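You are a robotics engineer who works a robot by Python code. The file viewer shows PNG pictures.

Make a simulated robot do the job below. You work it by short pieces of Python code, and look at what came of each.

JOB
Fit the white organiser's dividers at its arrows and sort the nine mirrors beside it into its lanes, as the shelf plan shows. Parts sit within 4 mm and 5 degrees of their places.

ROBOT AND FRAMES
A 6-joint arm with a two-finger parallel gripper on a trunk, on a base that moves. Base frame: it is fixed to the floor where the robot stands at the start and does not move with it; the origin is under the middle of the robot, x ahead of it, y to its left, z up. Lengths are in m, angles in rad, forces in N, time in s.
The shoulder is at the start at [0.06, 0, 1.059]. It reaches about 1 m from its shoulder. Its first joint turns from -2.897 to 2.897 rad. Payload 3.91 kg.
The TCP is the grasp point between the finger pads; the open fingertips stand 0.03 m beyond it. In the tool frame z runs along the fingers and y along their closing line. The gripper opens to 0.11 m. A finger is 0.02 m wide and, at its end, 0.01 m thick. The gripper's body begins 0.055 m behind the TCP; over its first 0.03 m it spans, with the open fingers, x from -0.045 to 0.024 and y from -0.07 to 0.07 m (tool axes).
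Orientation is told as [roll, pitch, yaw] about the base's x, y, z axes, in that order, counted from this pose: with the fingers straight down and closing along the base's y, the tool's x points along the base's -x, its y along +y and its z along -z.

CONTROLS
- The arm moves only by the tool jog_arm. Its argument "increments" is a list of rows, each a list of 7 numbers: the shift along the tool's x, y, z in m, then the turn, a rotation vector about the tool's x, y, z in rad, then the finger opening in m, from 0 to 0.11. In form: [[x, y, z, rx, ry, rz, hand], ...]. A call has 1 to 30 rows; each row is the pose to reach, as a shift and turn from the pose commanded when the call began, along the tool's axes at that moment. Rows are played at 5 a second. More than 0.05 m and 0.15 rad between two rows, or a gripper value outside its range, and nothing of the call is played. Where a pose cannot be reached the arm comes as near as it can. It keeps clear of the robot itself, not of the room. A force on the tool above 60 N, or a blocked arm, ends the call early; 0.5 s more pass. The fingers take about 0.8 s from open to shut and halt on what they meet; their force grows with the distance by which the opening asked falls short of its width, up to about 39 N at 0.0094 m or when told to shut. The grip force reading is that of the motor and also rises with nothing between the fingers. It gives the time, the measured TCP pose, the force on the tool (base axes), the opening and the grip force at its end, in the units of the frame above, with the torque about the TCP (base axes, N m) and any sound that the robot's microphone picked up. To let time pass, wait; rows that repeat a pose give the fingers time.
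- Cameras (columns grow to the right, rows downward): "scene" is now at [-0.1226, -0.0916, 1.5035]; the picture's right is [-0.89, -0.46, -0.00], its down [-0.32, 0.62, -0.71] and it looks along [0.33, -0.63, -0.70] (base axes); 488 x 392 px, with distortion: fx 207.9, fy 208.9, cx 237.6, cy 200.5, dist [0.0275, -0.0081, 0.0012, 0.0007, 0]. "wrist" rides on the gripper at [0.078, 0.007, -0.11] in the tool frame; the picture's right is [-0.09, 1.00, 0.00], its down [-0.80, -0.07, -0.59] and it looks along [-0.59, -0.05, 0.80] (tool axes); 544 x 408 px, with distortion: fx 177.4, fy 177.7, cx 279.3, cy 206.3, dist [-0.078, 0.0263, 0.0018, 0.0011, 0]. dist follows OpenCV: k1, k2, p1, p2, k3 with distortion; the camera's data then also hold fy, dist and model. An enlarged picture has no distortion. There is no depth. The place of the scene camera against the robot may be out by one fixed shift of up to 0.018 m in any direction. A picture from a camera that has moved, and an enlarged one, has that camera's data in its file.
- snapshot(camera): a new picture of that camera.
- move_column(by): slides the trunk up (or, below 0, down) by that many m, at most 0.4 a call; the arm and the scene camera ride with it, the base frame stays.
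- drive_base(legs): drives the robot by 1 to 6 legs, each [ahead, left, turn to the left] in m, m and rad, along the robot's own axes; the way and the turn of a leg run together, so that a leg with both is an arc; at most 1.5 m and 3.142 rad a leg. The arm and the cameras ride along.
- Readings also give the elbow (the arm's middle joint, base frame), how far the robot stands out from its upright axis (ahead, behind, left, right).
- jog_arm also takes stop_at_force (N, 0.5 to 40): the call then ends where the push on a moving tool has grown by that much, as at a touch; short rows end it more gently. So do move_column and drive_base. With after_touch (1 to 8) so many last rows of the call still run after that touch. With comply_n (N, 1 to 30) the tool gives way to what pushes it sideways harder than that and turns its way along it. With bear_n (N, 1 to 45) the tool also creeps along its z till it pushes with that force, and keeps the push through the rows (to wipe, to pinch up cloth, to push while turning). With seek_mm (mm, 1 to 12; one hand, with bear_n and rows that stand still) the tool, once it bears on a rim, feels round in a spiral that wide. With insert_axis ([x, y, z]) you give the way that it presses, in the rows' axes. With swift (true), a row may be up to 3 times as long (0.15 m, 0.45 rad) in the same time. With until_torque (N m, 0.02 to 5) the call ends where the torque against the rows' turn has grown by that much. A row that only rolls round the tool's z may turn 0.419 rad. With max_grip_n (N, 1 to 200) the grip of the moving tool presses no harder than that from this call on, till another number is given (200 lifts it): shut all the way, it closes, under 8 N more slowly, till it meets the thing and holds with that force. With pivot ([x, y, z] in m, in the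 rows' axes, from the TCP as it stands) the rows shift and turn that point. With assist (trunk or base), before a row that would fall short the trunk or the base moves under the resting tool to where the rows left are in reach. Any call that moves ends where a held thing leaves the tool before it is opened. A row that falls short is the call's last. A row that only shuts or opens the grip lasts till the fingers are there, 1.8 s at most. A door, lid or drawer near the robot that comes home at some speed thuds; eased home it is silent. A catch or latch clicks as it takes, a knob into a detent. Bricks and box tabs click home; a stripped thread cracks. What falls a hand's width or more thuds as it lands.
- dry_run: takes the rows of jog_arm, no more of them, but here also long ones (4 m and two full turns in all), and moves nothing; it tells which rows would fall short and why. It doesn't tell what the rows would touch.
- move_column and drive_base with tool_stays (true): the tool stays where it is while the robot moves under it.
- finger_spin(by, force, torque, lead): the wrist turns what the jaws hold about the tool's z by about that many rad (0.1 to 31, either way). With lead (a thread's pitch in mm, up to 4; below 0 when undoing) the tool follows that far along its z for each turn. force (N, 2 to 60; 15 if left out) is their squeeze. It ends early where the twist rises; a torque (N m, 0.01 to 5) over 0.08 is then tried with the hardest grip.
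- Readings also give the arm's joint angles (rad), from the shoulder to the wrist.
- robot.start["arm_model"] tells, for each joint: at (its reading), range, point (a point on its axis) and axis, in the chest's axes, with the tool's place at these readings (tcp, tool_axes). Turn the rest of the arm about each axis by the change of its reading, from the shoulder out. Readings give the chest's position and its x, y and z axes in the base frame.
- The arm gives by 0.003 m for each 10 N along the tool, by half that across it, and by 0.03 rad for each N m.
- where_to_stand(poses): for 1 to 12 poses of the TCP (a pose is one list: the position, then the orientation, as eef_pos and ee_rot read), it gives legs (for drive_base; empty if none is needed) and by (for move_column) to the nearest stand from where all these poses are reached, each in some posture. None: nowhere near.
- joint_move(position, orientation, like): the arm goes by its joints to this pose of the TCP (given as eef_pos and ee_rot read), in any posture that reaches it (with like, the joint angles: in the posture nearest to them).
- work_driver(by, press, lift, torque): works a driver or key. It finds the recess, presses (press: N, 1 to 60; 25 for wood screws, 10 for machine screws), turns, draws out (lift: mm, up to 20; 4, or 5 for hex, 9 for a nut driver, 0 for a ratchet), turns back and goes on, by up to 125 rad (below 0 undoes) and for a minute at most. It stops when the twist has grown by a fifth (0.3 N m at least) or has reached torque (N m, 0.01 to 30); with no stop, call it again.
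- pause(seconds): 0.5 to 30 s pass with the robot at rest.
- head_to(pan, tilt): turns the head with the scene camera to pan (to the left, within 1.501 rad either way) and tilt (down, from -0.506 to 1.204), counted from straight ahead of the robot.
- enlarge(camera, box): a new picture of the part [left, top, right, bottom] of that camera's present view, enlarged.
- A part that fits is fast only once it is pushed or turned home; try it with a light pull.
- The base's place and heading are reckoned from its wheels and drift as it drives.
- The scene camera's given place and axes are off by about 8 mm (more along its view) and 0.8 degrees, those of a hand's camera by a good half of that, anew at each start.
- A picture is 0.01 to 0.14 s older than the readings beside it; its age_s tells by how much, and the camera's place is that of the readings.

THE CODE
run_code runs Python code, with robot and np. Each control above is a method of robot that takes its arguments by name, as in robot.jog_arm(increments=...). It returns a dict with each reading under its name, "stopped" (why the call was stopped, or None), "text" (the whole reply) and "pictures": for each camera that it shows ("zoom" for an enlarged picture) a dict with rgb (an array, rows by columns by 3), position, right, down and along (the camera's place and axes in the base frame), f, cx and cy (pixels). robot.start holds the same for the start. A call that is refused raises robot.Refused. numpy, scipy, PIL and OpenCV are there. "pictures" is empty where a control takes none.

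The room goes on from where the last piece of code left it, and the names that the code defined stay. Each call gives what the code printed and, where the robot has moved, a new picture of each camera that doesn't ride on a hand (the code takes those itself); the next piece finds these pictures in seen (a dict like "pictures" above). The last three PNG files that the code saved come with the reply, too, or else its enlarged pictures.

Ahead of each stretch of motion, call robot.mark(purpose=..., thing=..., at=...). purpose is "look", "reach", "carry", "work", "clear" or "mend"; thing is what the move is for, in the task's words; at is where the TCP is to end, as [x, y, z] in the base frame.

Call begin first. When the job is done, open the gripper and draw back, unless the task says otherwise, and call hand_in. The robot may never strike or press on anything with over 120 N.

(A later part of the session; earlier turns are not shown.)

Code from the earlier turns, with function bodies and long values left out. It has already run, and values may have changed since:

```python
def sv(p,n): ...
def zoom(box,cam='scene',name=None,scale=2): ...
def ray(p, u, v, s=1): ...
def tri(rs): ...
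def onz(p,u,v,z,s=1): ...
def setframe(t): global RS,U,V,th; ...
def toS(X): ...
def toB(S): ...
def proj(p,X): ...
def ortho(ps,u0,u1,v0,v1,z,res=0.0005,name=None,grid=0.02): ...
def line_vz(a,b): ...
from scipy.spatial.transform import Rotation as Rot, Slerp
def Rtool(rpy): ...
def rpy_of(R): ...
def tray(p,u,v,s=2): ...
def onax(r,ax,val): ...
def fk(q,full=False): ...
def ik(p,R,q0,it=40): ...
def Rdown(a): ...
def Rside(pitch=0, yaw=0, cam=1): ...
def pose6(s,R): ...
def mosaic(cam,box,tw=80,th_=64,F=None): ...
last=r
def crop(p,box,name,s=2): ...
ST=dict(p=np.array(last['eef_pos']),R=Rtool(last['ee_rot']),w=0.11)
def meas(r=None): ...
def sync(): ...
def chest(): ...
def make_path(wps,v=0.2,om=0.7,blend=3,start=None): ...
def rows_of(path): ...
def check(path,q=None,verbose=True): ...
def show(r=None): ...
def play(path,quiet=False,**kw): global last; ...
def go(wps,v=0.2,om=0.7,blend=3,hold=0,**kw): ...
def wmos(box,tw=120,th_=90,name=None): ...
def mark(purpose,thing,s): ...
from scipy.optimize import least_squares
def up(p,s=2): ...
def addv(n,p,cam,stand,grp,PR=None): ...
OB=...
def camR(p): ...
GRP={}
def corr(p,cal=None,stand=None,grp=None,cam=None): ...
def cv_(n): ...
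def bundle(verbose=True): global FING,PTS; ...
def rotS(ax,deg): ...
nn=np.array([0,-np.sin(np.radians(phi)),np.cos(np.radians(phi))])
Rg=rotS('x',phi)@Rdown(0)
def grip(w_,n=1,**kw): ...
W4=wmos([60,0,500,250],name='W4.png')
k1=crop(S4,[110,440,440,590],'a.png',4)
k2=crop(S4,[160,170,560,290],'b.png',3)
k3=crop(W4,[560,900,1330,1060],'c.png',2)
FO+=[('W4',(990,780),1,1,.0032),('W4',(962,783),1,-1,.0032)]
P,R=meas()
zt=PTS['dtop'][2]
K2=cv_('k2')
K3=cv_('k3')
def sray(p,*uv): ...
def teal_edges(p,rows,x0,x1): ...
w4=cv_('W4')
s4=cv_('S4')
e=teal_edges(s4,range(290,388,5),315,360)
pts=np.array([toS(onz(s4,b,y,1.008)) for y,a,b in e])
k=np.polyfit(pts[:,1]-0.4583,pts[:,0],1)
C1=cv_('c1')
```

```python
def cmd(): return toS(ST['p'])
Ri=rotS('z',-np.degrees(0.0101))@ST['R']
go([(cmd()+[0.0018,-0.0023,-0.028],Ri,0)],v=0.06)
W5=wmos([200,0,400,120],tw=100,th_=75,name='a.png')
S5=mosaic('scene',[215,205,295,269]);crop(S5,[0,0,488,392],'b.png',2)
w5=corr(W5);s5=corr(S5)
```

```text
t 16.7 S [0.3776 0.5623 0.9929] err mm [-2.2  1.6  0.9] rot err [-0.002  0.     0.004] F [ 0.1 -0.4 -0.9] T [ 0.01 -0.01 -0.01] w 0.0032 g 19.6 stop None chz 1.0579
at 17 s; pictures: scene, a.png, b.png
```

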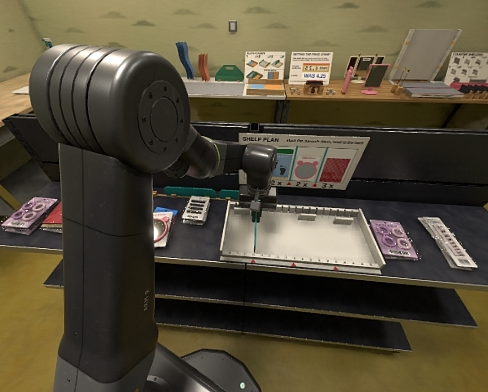

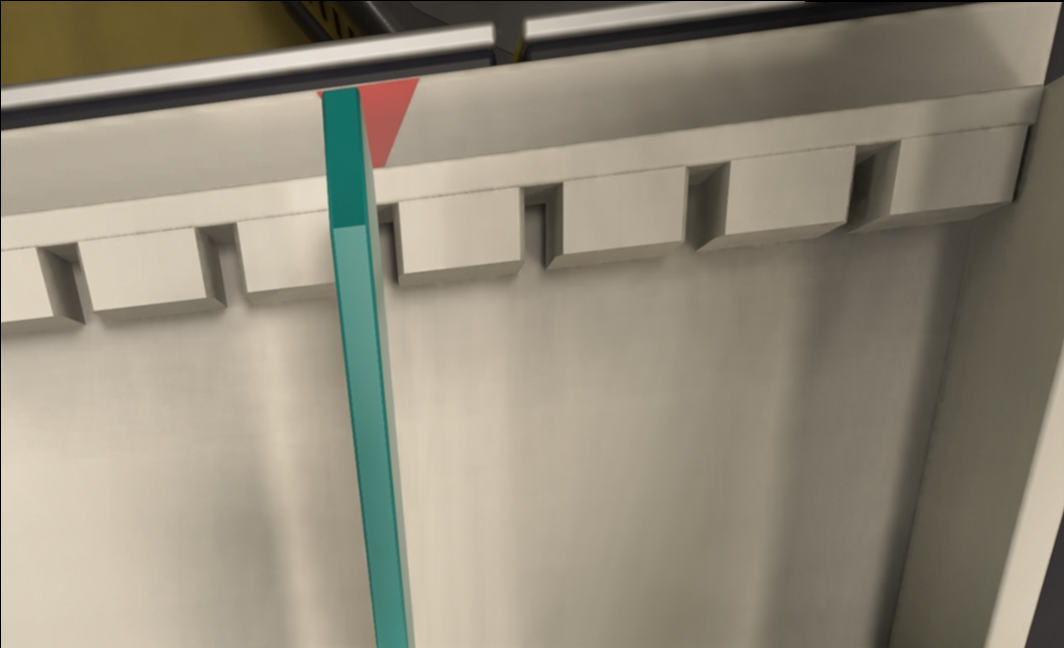

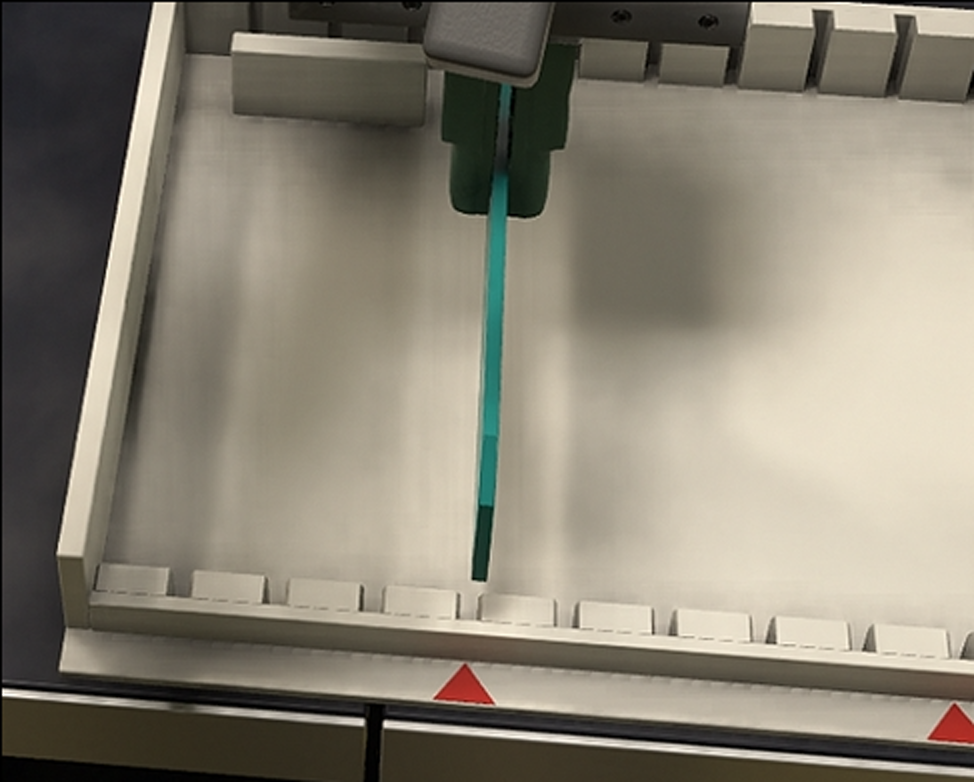

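```python
s5=up(corr(S5))
def chk(w_,s_,wend,send,wsl,ssl):
    X,e=tri([ray(w_,*wend),ray(s_,*send)]);print('end',toS(X),e)
    for a,b in zip(wsl,ssl):
        X,e=tri([ray(w_,*a),ray(s_,*b)]);print('slot',toS(X),e)
chk(w5,s5,(340,89),(486,505),[(709,164),(542,185),(215,225)],[(275,602),(371,610),(566,626)])
zt=tri([ray(w5,349,226),ray(s5,490,435)])[0][2];print(zt)
e=teal_edges(w5,range(240,640,15),300,440)
pts=np.array([toS(onz(w5,a,y,zt)) for y,a,b in e]);print(np.polyfit(pts[:,1]-0.456,pts[:,0],1))
print(toS(W5['position']-W4['position']))
```

```text
end [0.3779 0.4546 0.9695] 0.0013617768753910436
slot [0.3263 0.455  0.9176] 0.001331579190152011
slot [0.3511 0.4549 0.917 ] 0.001346925155481489
slot [0.4014 0.4547 0.916 ] 0.0012892677127976059
0.9814277770748153
[0.0054 0.3785]
[ 0.0002 -0.0033 -0.0276]
at 17 s; pictures: none, as the robot has not moved
```

```python
c0=cmd()
r=go([(c0+[-0.0012,0.0007,-0.002],None,0,0.008),(c0+[-0.0012,0.0007,-0.037],None,0)],v=0.02,blend=1,stop_at_force=3)
print(r['text'])
W5=wmos([200,0,400,120],tw=100,th_=75,name='a.png')
z=zoom([215,195,305,269],name='b.png')
```

```text
t 19.4 S [0.3766 0.5625 0.9623] err mm [0. 0. 0.] rot err [0. 0. 0.] F [ 0.2  0.8 -0.2] T [ 0.01 -0.03 -0.01] w 0.0032 g 19.7 stop stopped in row 11: the force on the tool changed by as much as was asked; the commanded pose now lies on the row's line, as far along as the tool got chz 1.0578
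clock: 19.4
eef_pos: [-0.1299, -0.6643, 0.9623]
ee_rot: [0.0, 0.002, -1.18]
contact_force: [0.1, -0.8, -0.2]
ft_torque: [-0.02, 0.02, -0.01]
width: 0.0032
grasp_force: 19.7
joint angles: [1.478, 0.75, 0.0, 1.4, -0.002, 0.991, -0.288]
elbow: [-0.0924, -0.3833, 1.4086]
joints allow a turn about the tool's z of: [3.316, -2.618]
trunk travel left (down, up): [-0.474, 0.066]
robot x, y, heading: [-0.1753, -0.13, 0.011]
stands out: [0.28, 0.28, 0.28, 0.584]
chest position: [-0.1794, -0.1299, 1.0578]
chest axes: [[1.0, 0.0089, 0.0004], [-0.0089, 1.0, 0.002], [-0.0004, -0.002, 1.0]]
head pan, tilt: [-1.089, 0.773]
stopped in row 11: the force on the tool changed by as much as was asked; the commanded pose now lies on the row's line, as far along as the tool got
at 19 s; pictures: scene, a.png, b.png
```

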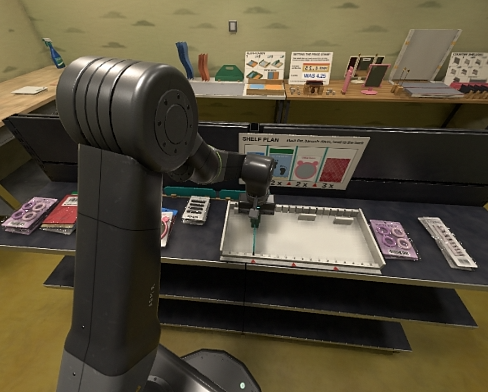

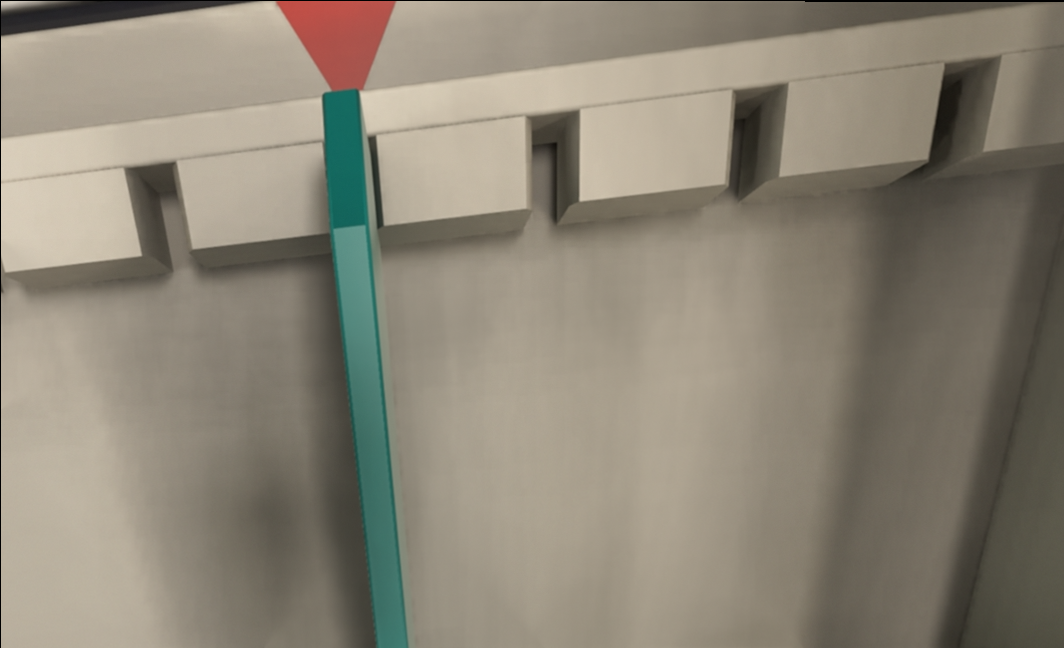

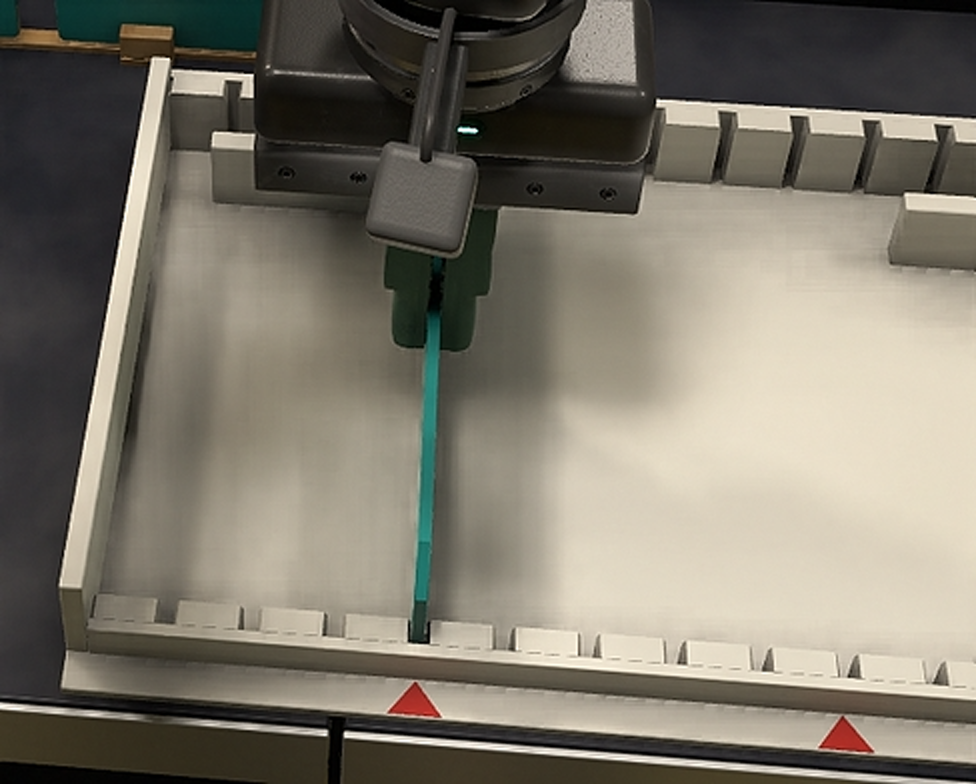

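```python
c0=cmd();mark('work','left divider',c0+[0,0,-0.003])
r=go([(c0+[0,0,-0.007],None,0)],v=0.01,blend=1,stop_at_force=14)
print(r['text'])
W6=wmos([200,0,400,120],tw=100,th_=75,name='a.png')
z=zoom([215,195,305,269],name='b.png')
print(toS(W6['position']-W5['position']))
```

```text
t 20.9 S [0.3774 0.5634 0.962 ] err mm [0. 0. 0.] rot err [0. 0. 0.] F [-2.6 -0.3  2.4] T [-0.08  0.08 -0.01] w 0.0032 g 20.1 stop stopped in row 4: the force on the tool changed by as much as was asked; the commanded pose now lies on the row's line, as far along as the tool got chz 1.0578
clock: 20.9
eef_pos: [-0.1303, -0.6655, 0.962]
ee_rot: [0.001, 0.002, -1.18]
contact_force: [2.3, 1.3, 2.4]
ft_torque: [0.1, -0.04, -0.01]
width: 0.0032
grasp_force: 20.1
joint angles: [1.482, 0.754, 0.0, 1.395, 0.002, 0.995, -0.295]
elbow: [-0.0917, -0.3835, 1.4053]
joints allow a turn about the tool's z of: [3.316, -2.618]
trunk travel left (down, up): [-0.474, 0.066]
robot x, y, heading: [-0.1753, -0.13, 0.011]
stands out: [0.28, 0.28, 0.28, 0.585]
chest position: [-0.1791, -0.1296, 1.0578]
chest axes: [[1.0, 0.009, 0.0002], [-0.009, 1.0, 0.0017], [-0.0002, -0.0017, 1.0]]
head pan, tilt: [-1.089, 0.773]
stopped in row 4: the force on the tool changed by as much as was asked; the commanded pose now lies on the row's line, as far along as the tool got
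[ 0.0012 -0.0007  0.0016]
at 21 s; pictures: scene, a.png, b.png
```

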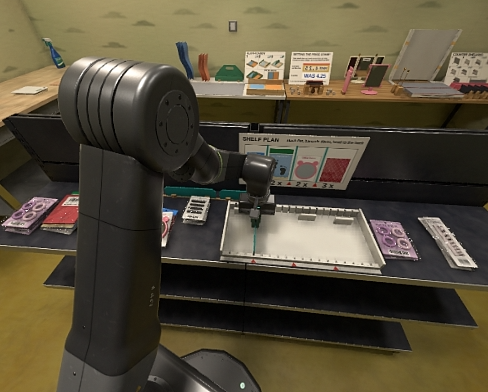

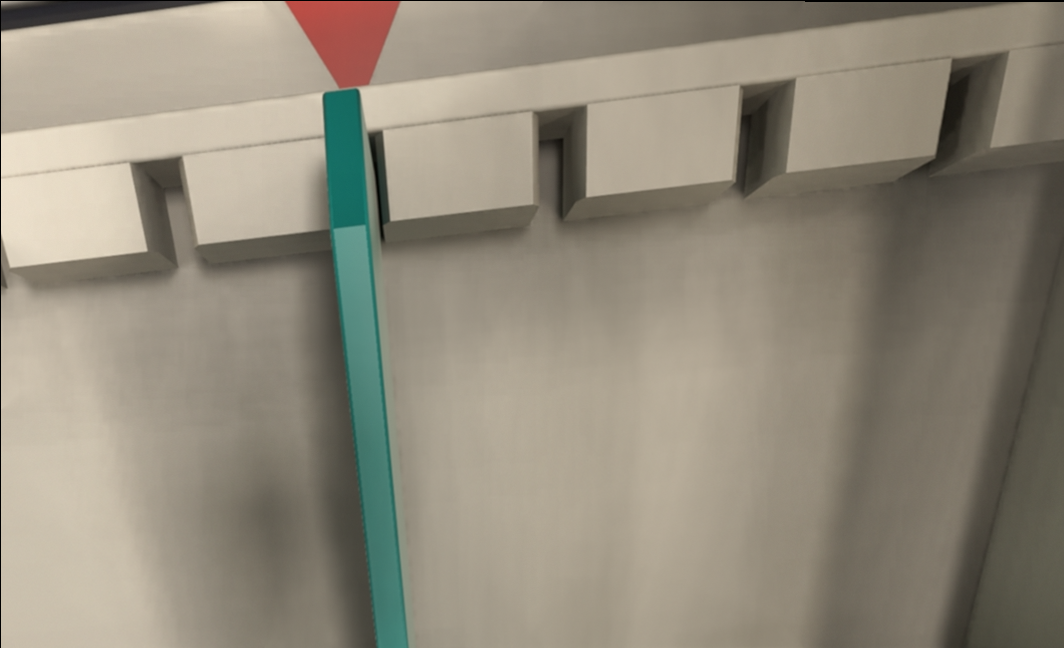

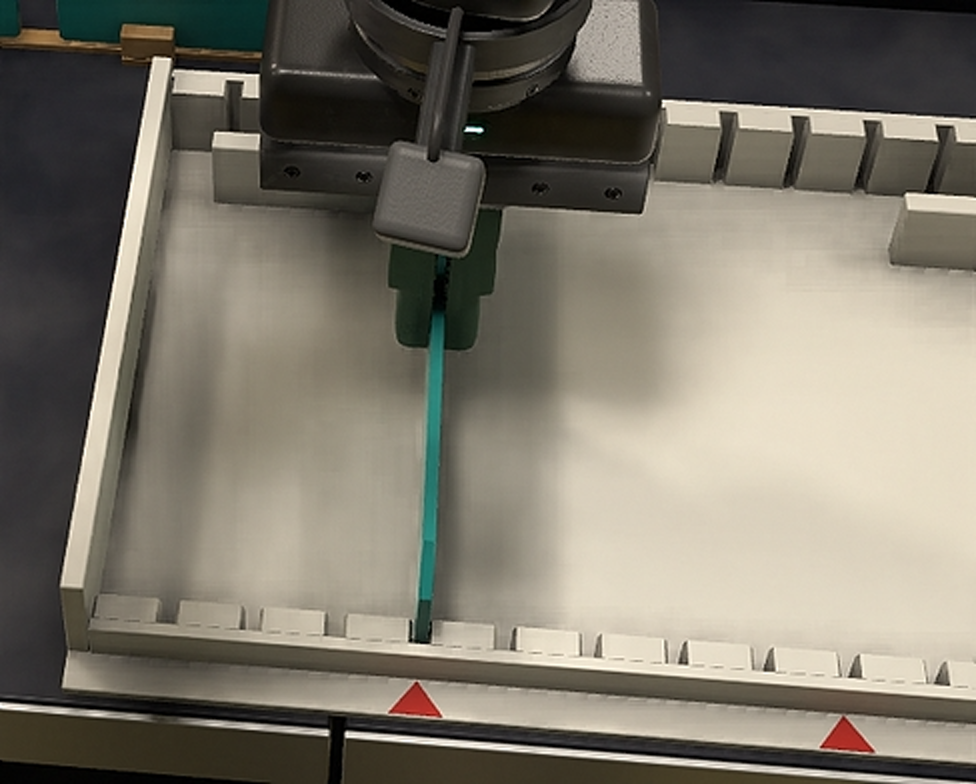

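```python
w6=corr(W6);s6=up(corr(z,cam='scene'))
for nm,a,b in [('dend',(340,89),(425,600)),('dtop',(349,226),(429,541)),('f3',(562,109),(335,637)),('f2',(768,83),(251,630)),('f5',(156,160),(503,652))]:
    X,e=tri([ray(w6,*a),ray(s6,*b)]);print(nm,toS(X),e)
X=toS(tri([ray(w6,562,109),ray(s6,335,637)])[0])
print('floor at slot 3',onax(sray(w6,550,140),1,X[1]))
T=onax(sray(w6,992,146),2,X[2]);print(T,onax(sray(w6,930,178),0,T[0]))
T=onax(sray(w6,146,251),2,X[2]);print(T,onax(sray(w6,178,267),0,T[0]))
```

```text
dend [0.3778 0.4554 0.9386] 0.0003502968531481094
dtop [0.3779 0.4675 0.9506] 0.00039795602576276544
f3 [0.3521 0.4544 0.9166] 0.0006355320956715146
f2 [0.3272 0.4545 0.9169] 0.0005746136061364882
f5 [0.4023 0.454  0.9157] 1.652186230757504e-05
floor at slot 3 [0.3512 0.4544 0.9028]
[0.2979 0.4625 0.9166] [0.2979 0.4625 0.9003]
[0.4057 0.4622 0.9166] [0.4057 0.4613 0.8968]
at 21 s; pictures: none, as the robot has not moved
```

```python
c0=cmd();mark('clear','left divider',c0+[0,0,0.04])
go([(None,None,0.022),(c0+[0,0,0.035],None,0.022)],v=0.12,blend=1)
G=np.array([0.102,0.716,0.905])+0.056*nn
mark('reach','middle divider',G)
go([([0.33,0.575,1.025],Rdown(-75),0.022),([0.13,0.68,1.025],rotS('x',5)@Rdown(0),0.022),(G+0.032*nn,Rg,0.022,0.1)],v=0.22)
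W7=wmos([190,0,400,250],name='a.png')
z=zoom([215,195,305,269],name='b.png')
print(toS(onz(cv_('c1'),692,216,0.927)))
```

```text
t 22.4 S [0.377  0.5623 0.996 ] err mm [-0.5 -1.1 -1. ] rot err [-0.    -0.004  0.   ] F [-0.6 -0.2  0.1] T [ 0.02 -0.01 -0.03] w 0.022 g 0.1 stop None chz 1.0578
t 26.7 S [0.1009 0.7056 0.9929] err mm [-1.1 -1.2  0.4] rot err [ 0.    -0.002 -0.001] F [0.2 0.2 0.2] T [ 0.    0.   -0.01] w 0.022 g 0.0 stop None chz 1.0593
[0.1218 0.6935 0.927 ]
at 27 s; pictures: scene, a.png, b.png
```

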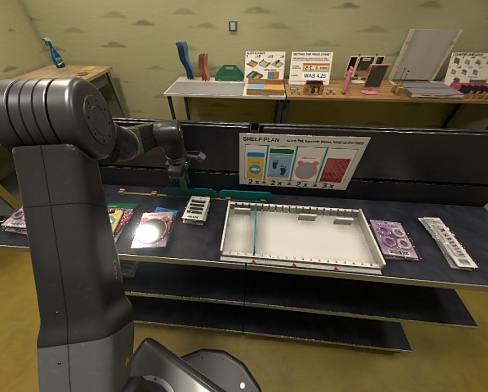

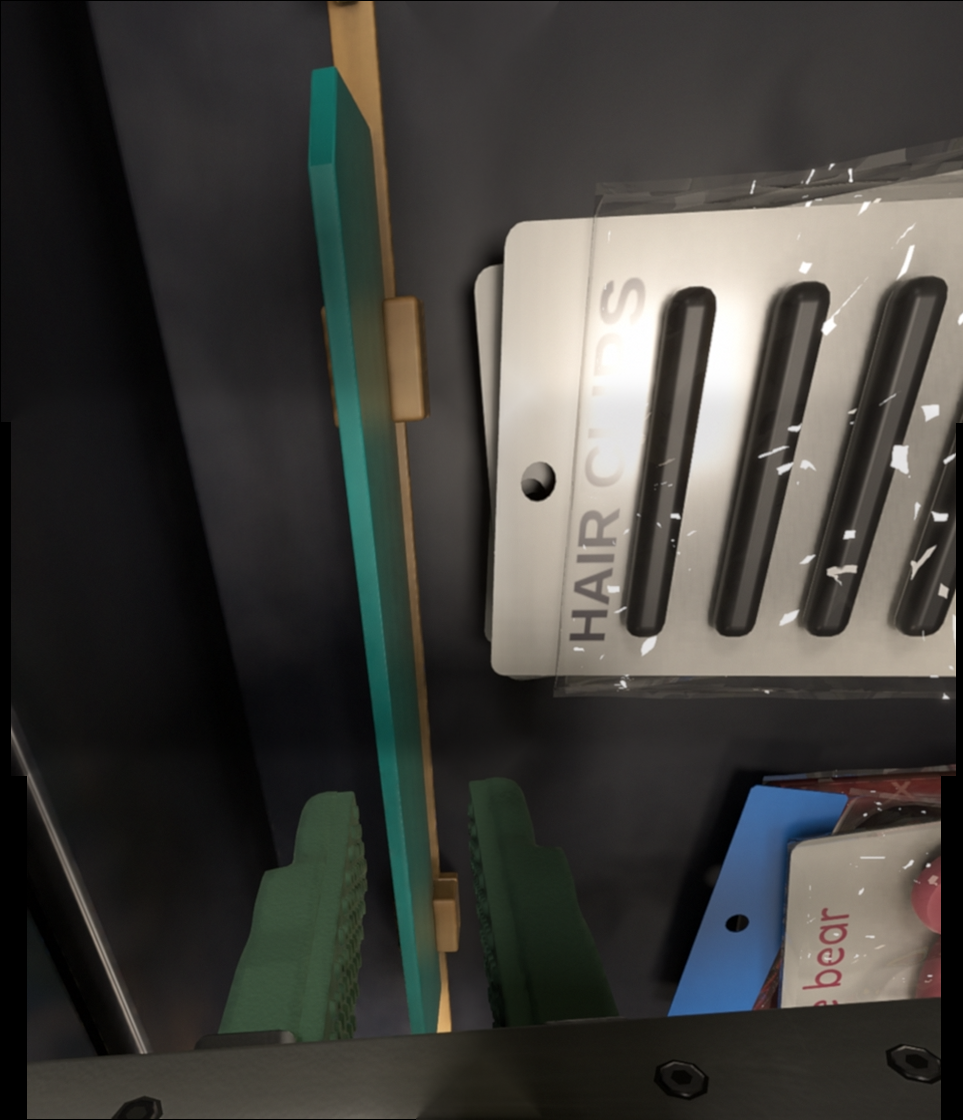

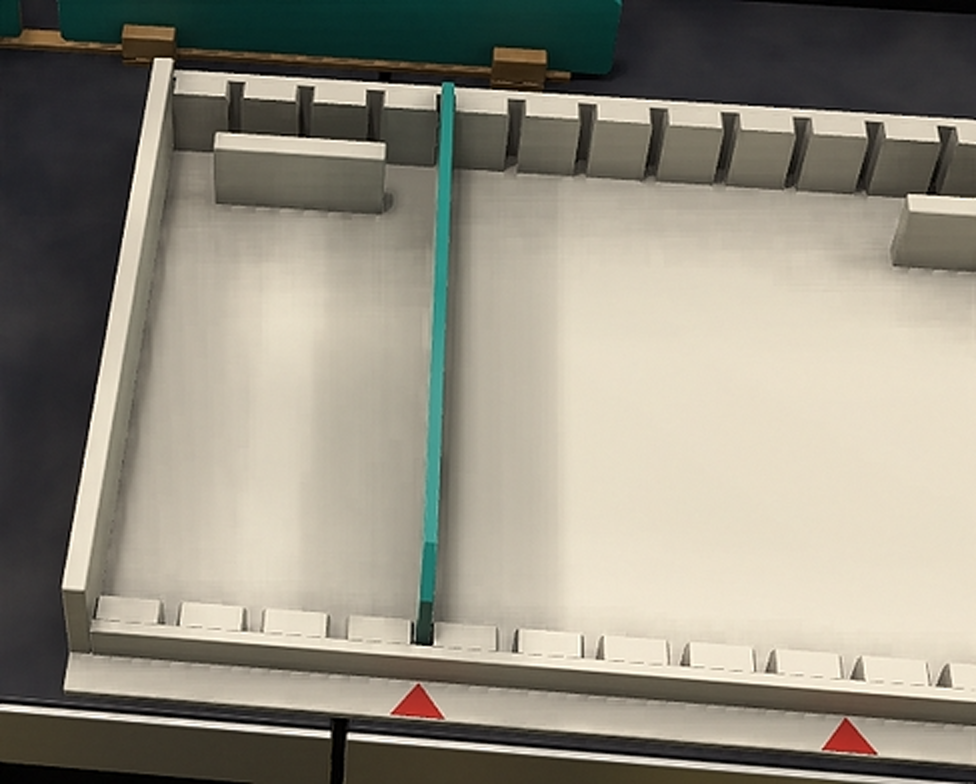

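```python
w7=corr(W7)
for uv in [(320,165),(365,600),(409,1030)]:print(toS(onz(w7,*uv,0.9487)))
print(toS(onz(w7,323,68,0.937)))
Rg2=rotS('z',-0.3)@Rg
go([(G+[0.001,0.001,0.001],Rg2,0.022)],v=0.05,blend=2)
grip(0.0)
if np.linalg.norm(last['contact_force'])<6 and last['width']>0.002:
    mark('carry','middle divider',[0.504,0.570,0.962])
    r=go([(cmd()+0.016*nn,None,0)],v=0.025,blend=1,stop_at_force=12)
z=zoom([140,150,240,230],name='b.png')
```

```text
[0.2031 0.7143 0.9487]
[0.1433 0.7153 0.9487]
[0.0287 0.7174 0.9487]
[0.2153 0.7141 0.937 ]
t 28.1 S [0.1041 0.7107 0.9609] err mm [ 1.1 -0.4 -0.8] rot err [-0.003 -0.001 -0.007] F [ 0.7 -0.4  0.5] T [0.   0.   0.02] w 0.022 g 0.1 stop None chz 1.0594
t 29.6 S [0.1045 0.7101 0.9613] err mm [ 1.5 -1.  -0.4] rot err [-0.003 -0.001 -0.005] F [ 0.  -3.3 -1.3] T [-0.22 -0.04  0.09] w 0.0027 g 38.8 stop None chz 1.0594
t 30.8 S [0.1036 0.7087 0.9779] err mm [ 0.6 -0.7  0.3] rot err [ 0.001 -0.001 -0.003] F [-0.   0.4 -0.7] T [-0.04 -0.02  0.03] w 0.003 g 20.7 stop None chz 1.0594
at 31 s; pictures: scene, b.png
```

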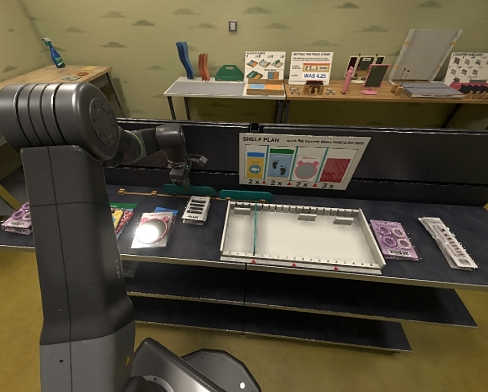

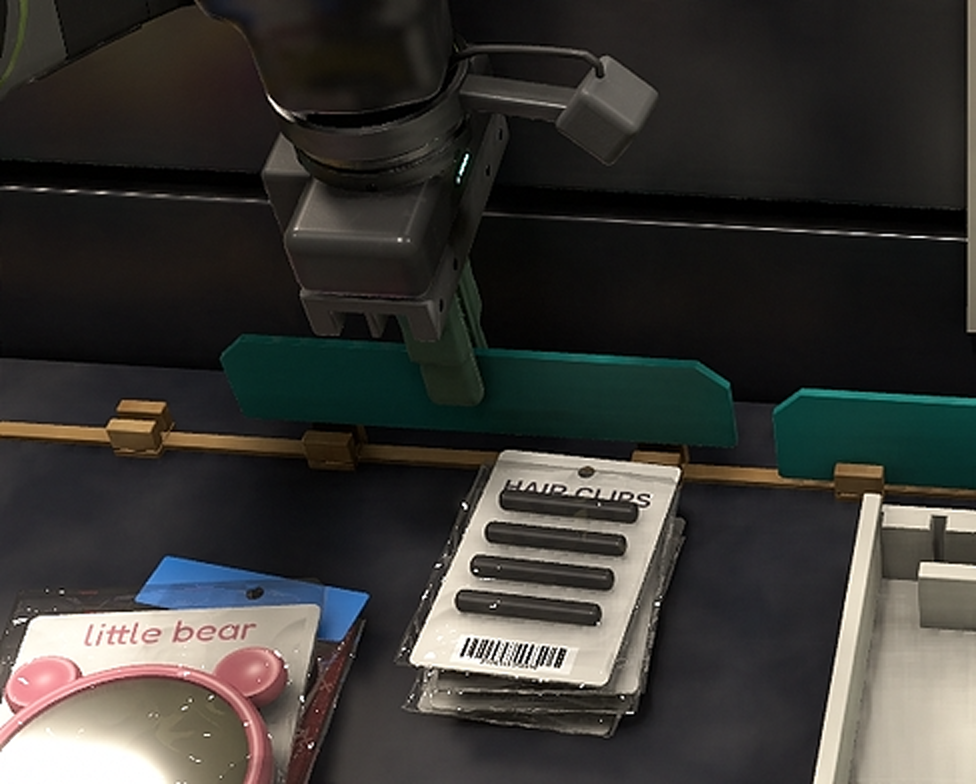

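```python
Ri=rotS('z',-0.33)@Rdown(-90)
go([([0.103,0.70,1.035],Rg2,0,0.14),([0.19,0.625,1.045],Rdown(-15),0),([0.48,0.5665,1.035],Ri,0),([0.5035,0.5665,1.015],Ri,0,0.12),([0.5035,0.5665,0.996],Ri,0,0.08)],v=0.22)
W8=wmos([200,0,400,120],tw=100,th_=75,name='a.png')
z=zoom([255,205,335,272],name='b.png')
```

```text
t 35.6 S [0.5042 0.5648 0.996 ] err mm [ 0.7 -1.7  0. ] rot err [ 0.005 -0.005 -0.005] F [-1.  -0.4  0.6] T [0.01 0.03 0.01] w 0.003 g 20.4 stop None chz 1.0588
at 36 s; pictures: scene, a.png, b.png
```

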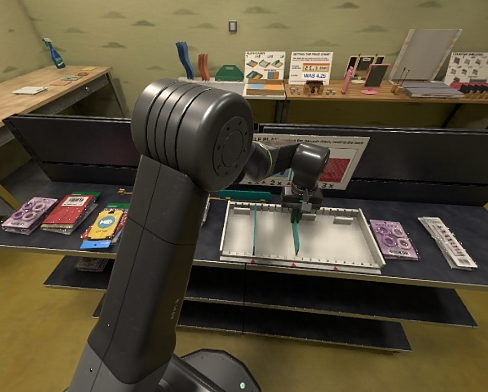

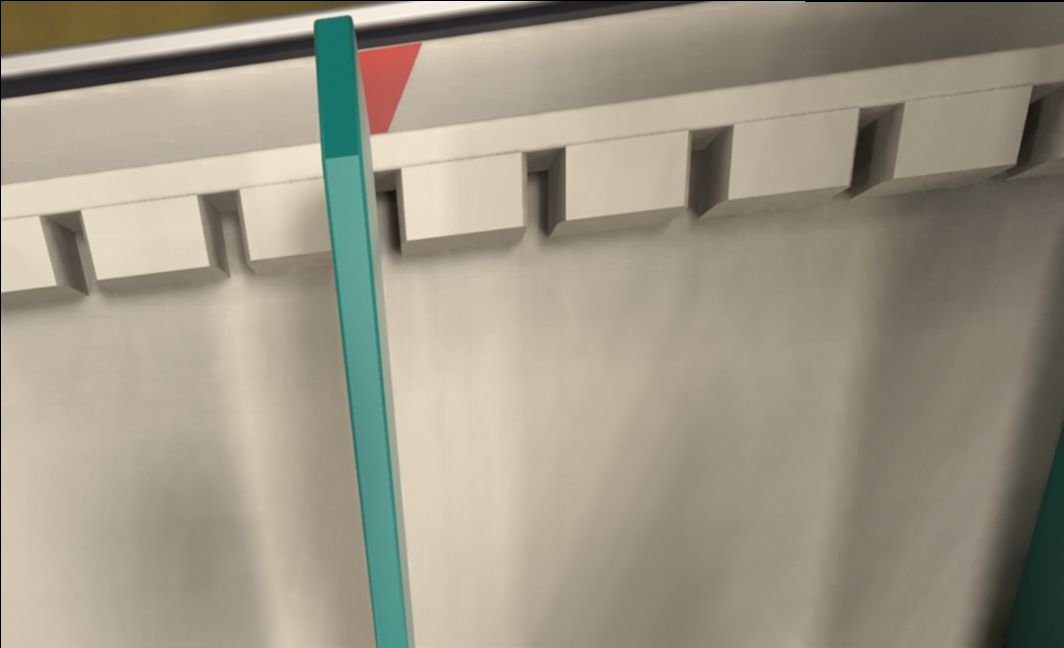

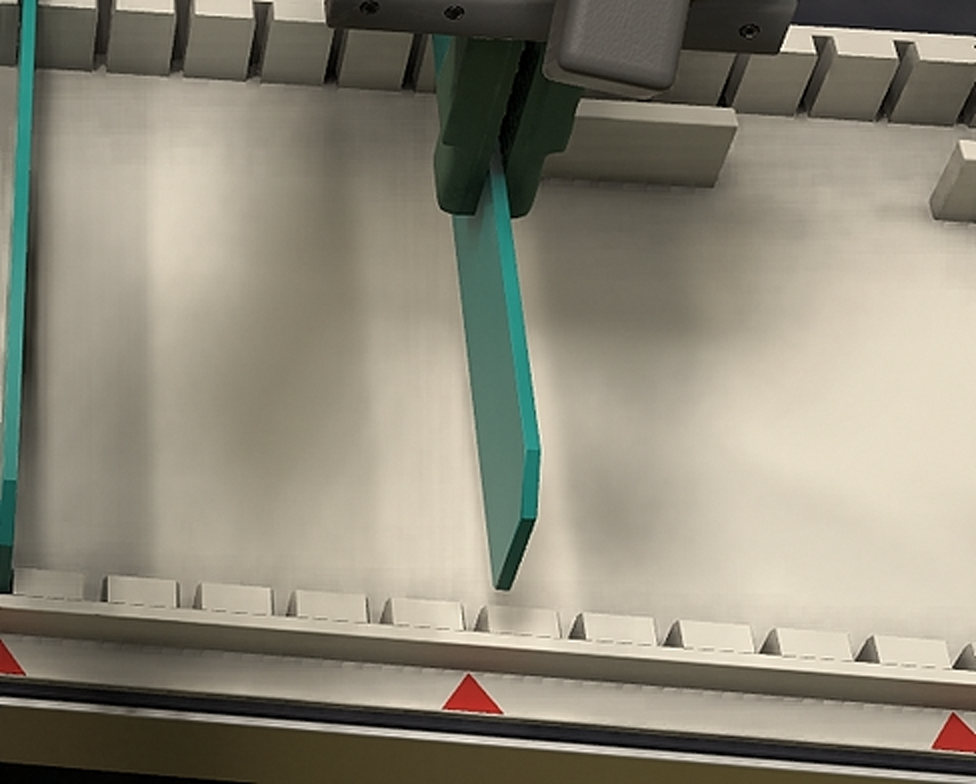

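```python
w8=corr(W8);s8=up(corr(z,cam='scene'))
def regist(p,obs):
    # shift a camera so that known points (S frame) fit; keeps its axes
    def res(x):
        q=dict(p);q['position']=p['position']+x
        return np.r_[np.ravel([proj(q,toB(X))-uv for X,uv in obs]),x/0.001]
    x=least_squares(res,np.zeros(3)).x;q=dict(p);q['position']=p['position']+x;print('shift',toS(x),np.abs(res(x)[:-3]).max().round(1));return q
def fslot(i): return np.array([0.3775+(i-4)*0.02517,0.4554-(i-4)*0.000146,0.9154])
w8=regist(w8,[(fslot(6),(882,106)),(fslot(7),(712,127)),(fslot(8),(544,149.5)),(fslot(10),(218,192)),(fslot(11),(60,213))])
s8=regist(s8,[(fslot(6),(185,607)),(fslot(7),(279,615)),(fslot(8),(374,623)),(fslot(9),(469,631)),(fslot(10),(564,639)),(fslot(11),(660,647))])
for a,b in [((333,17),(530,518)),((342,156),(533,449))]:
    X,e=tri([ray(w8,*a),ray(s8,*b)]);print(toS(X),e)
zt=X[2];E=toS(tri([ray(w8,333,17),ray(s8,530,518)])[0])
print('bottom',onax(sray(s8,502,590),1,E[1]))
e=teal_edges(w8,range(170,640,15),295,440)
pts=np.array([toS(onz(w8,a,y,zt)) for y,a,b in e]);print(np.polyfit(pts[:,1]-0.456,pts[:,0],1))
a,b=toS(onz(w8,1032,86,0.9154)),toS(onz(w8,40,215,0.9154));print('wall slope',(b[1]-a[1])/(b[0]-a[0]))
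print(toS(meas()[1][:,0]),toS(meas()[1][:,2]))
```

```text
shift [ 0.0021  0.0004 -0.0002] 0.8
shift [ 0.0012 -0.0011  0.0023] 2.6
[0.5066 0.4533 0.9733] 0.0010453173403072262
[0.5064 0.4653 0.9857] 0.0008651807806055516
bottom [0.5073 0.4533 0.9389]
[0.0097 0.5075]
wall slope -0.006568875410296446
[-0.0111 -0.9999 -0.005 ] [ 0.0051  0.0049 -1.    ]
at 36 s; pictures: none, as the robot has not moved
```

```python
def rv(vec): return Rot.from_rotvec(toB(vec)).as_matrix()
c0=cmd();R1=rv([-0.004,0.004,0.0037])@ST['R']
r=go([(c0+[-0.0028,0.0022,-0.004],R1,0,0.012),(c0+[-0.0028,0.0022,-0.041],R1,0)],v=0.02,blend=1,stop_at_force=4)
W9=wmos([200,0,400,120],tw=100,th_=75,name='a.png')
z=zoom([255,195,345,272],name='b.png')
```

```text
t 37.1 S [0.5023 0.5683 0.9898] err mm [0. 0. 0.] rot err [0. 0. 0.] F [-0.2 -0.3 -0.5] T [ 0.01 -0.02 -0.02] w 0.003 g 20.3 stop stopped in row 5: the force on the tool changed by as much as was asked; the commanded pose now lies on the row's line, as far along as the tool got chz 1.0588
at 37 s; pictures: scene, a.png, b.png
```

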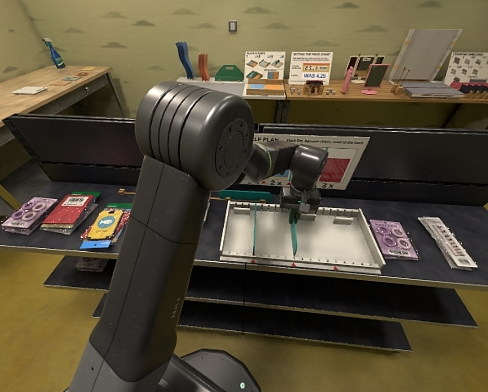

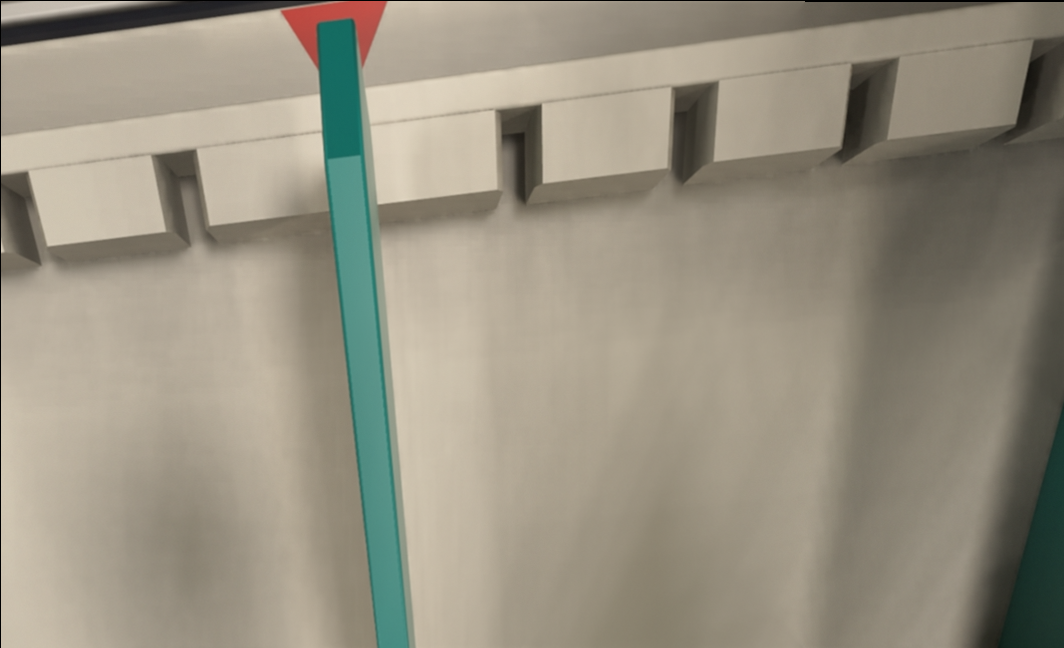

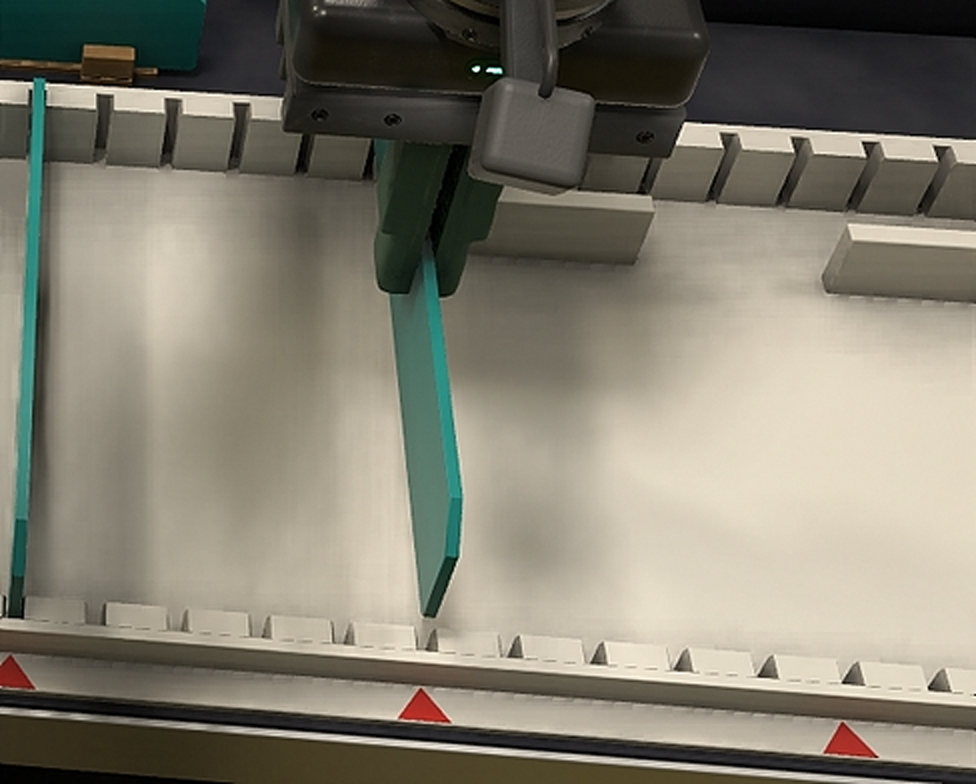

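```python
w9=regist(corr(W9),[(fslot(6),(874,61)),(fslot(7),(696,84)),(fslot(8),(519,107)),(fslot(10),(174,152)),(fslot(11),(7,174))])
s9=regist(up(corr(z,cam='scene')),[(fslot(6),(174,630)),(fslot(7),(256,637)),(fslot(8),(338,644)),(fslot(9),(421,651)),(fslot(10),(504,658)),(fslot(11),(587,665))])
for a,b in [((335.5,20.5),(453,558)),((344,157),(456,497))]:
    X,e=tri([ray(w9,*a),ray(s9,*b)]);print(toS(X),e)
zt=X[2];E=toS(tri([ray(w9,335.5,20.5),ray(s9,453,558)])[0])
print('bottom',onax(sray(s9,428,617),1,E[1]))
for W,w_ in ((W8,w8),(W9,w9)):
    e=teal_edges(w_,range(170,640,15),295,440)
    print(np.polyfit(e[:,0],e[:,1],1),np.polyfit(e[:,0],e[:,2]-e[:,1],1))
    a,b=(toS(onz(w_,1032,86,0.9154)),toS(onz(w_,40,215,0.9154))) if W is W8 else (toS(onz(w_,1032,40,0.9154)),toS(onz(w_,28,171,0.9154)));print('wall slope',(b[1]-a[1])/(b[0]-a[0]))
    print(toS(w_['position']),toS(w_['right']),toS(w_['along']))
print(toS(meas()[1][:,0]),toS(meas()[1][:,2]))
```

```text
shift [ 0.0019  0.0027 -0.0005] 1.0
shift [ 0.0014 -0.001   0.002 ] 2.7
[0.5026 0.4567 0.9645] 0.0011154419824335922
[0.5025 0.4689 0.9775] 0.000887312448484401
bottom [0.5027 0.4567 0.9315]
[  0.112  303.7885] [-0.0186 43.9089]
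wall slope -0.006568875410296446
[0.5001 0.4878 1.106 ] [-0.9952  0.0979  0.0044] [ 0.0547  0.5929 -0.8034]
[  0.1093 306.4774] [-0.0181 43.5882]
wall slope -0.006124692977827153
[0.4973 0.4921 1.099 ] [-0.9951  0.0976  0.0124] [ 0.0478  0.5892 -0.8065]
[-0.0101 -0.9999 -0.003 ] [-0.006   0.0031 -1.    ]
at 37 s; pictures: none, as the robot has not moved
```

```python
c0=cmd();mark('mend','middle divider',c0+[0.0003,-0.0014,-0.029])
r=go([(c0+[0.0003,-0.0014,0.0003],None,0,0.005),(c0+[0.0003,-0.0014,-0.034],None,0)],v=0.02,blend=1,stop_at_force=4)
W9=wmos([200,0,400,120],tw=100,th_=75,name='a.png')
z=zoom([255,195,345,272],name='b.png')
```

```text
t 39.3 S [0.5002 0.5678 0.9744] err mm [0. 0. 0.] rot err [0. 0. 0.] F [ 3.2 -0.9  0.3] T [-0.02 -0.06 -0.09] w 0.003 g 20.2 stop stopped in row 8: the force on the tool changed by as much as was asked; the commanded pose now lies on the row's line, as far along as the tool got chz 1.0588
at 39 s; pictures: scene, a.png, b.png
```

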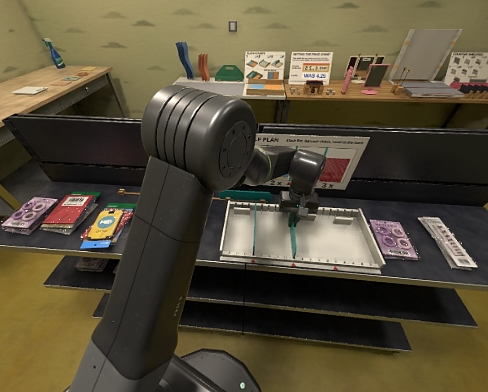

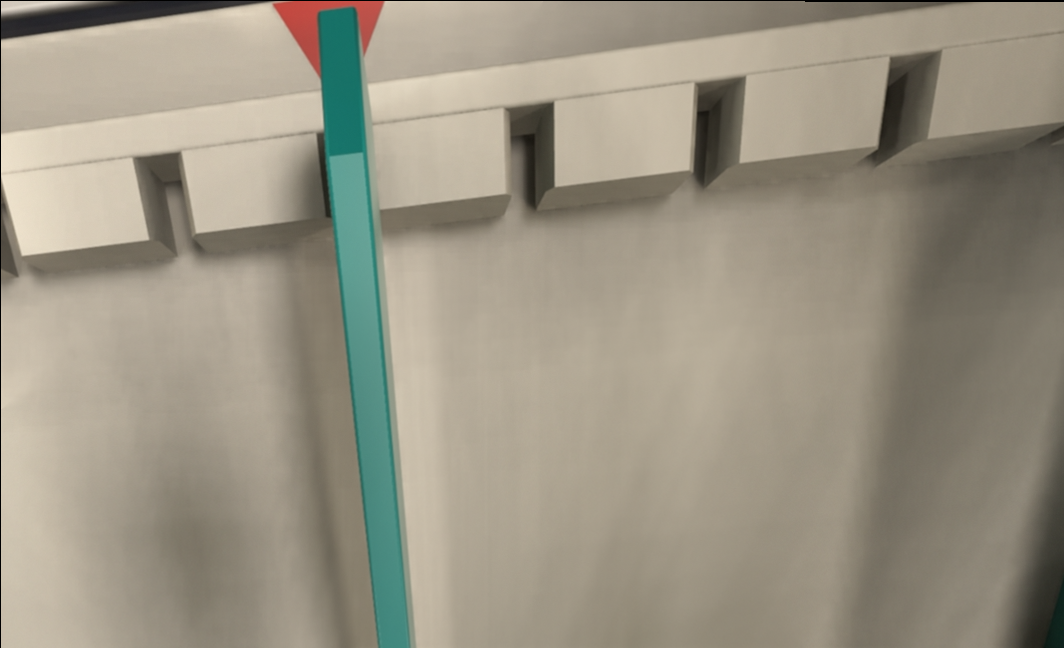

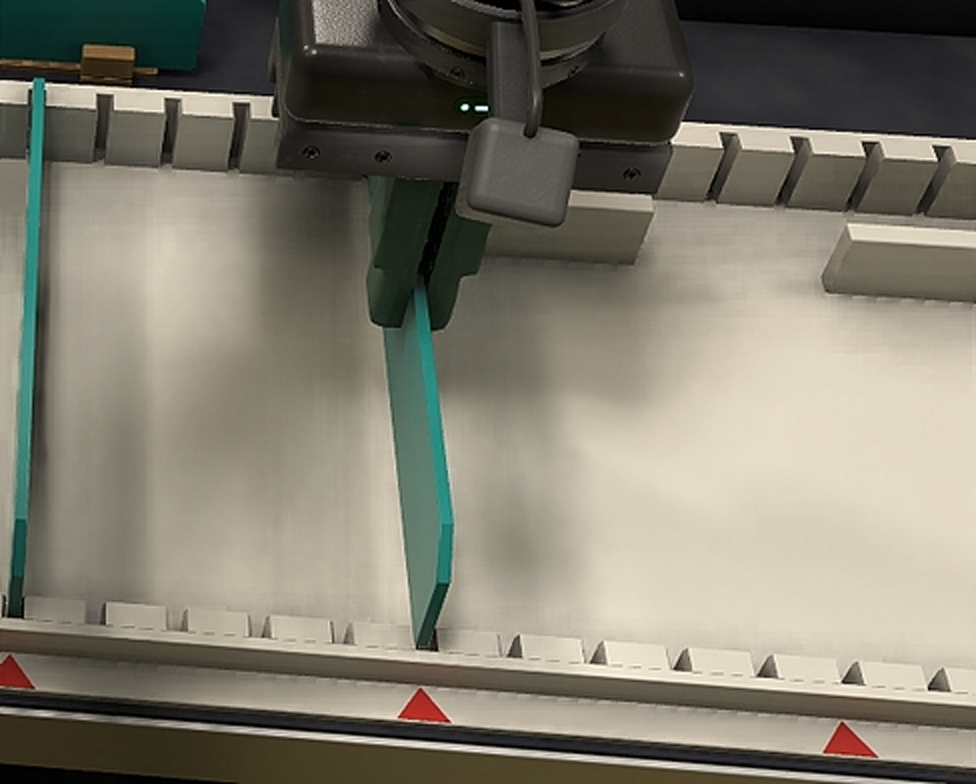

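```python
w9=regist(corr(W9),[(fslot(6),(915,54)),(fslot(7),(720,79)),(fslot(8),(529,104.5)),(fslot(10),(156,154))])
s9=regist(up(corr(z,cam='scene')),[(fslot(6),(174,630)),(fslot(7),(256,637)),(fslot(8),(338,644)),(fslot(9),(421,651)),(fslot(10),(504,658)),(fslot(11),(587,665))])
for a,b in [((337,9.5),(445,583)),((346.5,154),(448,524))]:
    X,e=tri([ray(w9,*a),ray(s9,*b)]);print(toS(X),e)
E=toS(tri([ray(w9,337,9.5),ray(s9,445,583)])[0])
du=float(np.clip(0.5034-E[0],0.0012,0.0028));dv=float(np.clip(0.4558-E[1],-0.0005,0.001));print(du,dv)
c0=cmd()
r=go([(c0+[du,dv,0.0],None,0,0.006),(c0+[du,dv,-0.019],None,0)],v=0.016,blend=1,stop_at_force=7)
W9=wmos([200,0,400,120],tw=100,th_=75,name='a.png')
z=zoom([255,195,345,272],name='b.png')
```

```text
shift [ 0.0021 -0.      0.0001] 1.5
shift [ 0.0012 -0.0009  0.002 ] 2.7
[0.502  0.4546 0.9545] 0.0011113949321853885
[0.5021 0.4669 0.9665] 0.0009800157392119715
0.0013948702181183492 0.001
t 41.4 S [0.5026 0.5662 0.9615] err mm [0. 0. 0.] rot err [0. 0. 0.] F [-0.6 -3.2  1.1] T [ 0.06 -0.02 -0.02] w 0.003 g 21.2 stop stopped in row 8: the force on the tool changed by as much as was asked; the commanded pose now lies on the row's line, as far along as the tool got chz 1.0587
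at 41 s; pictures: scene, a.png, b.png
```

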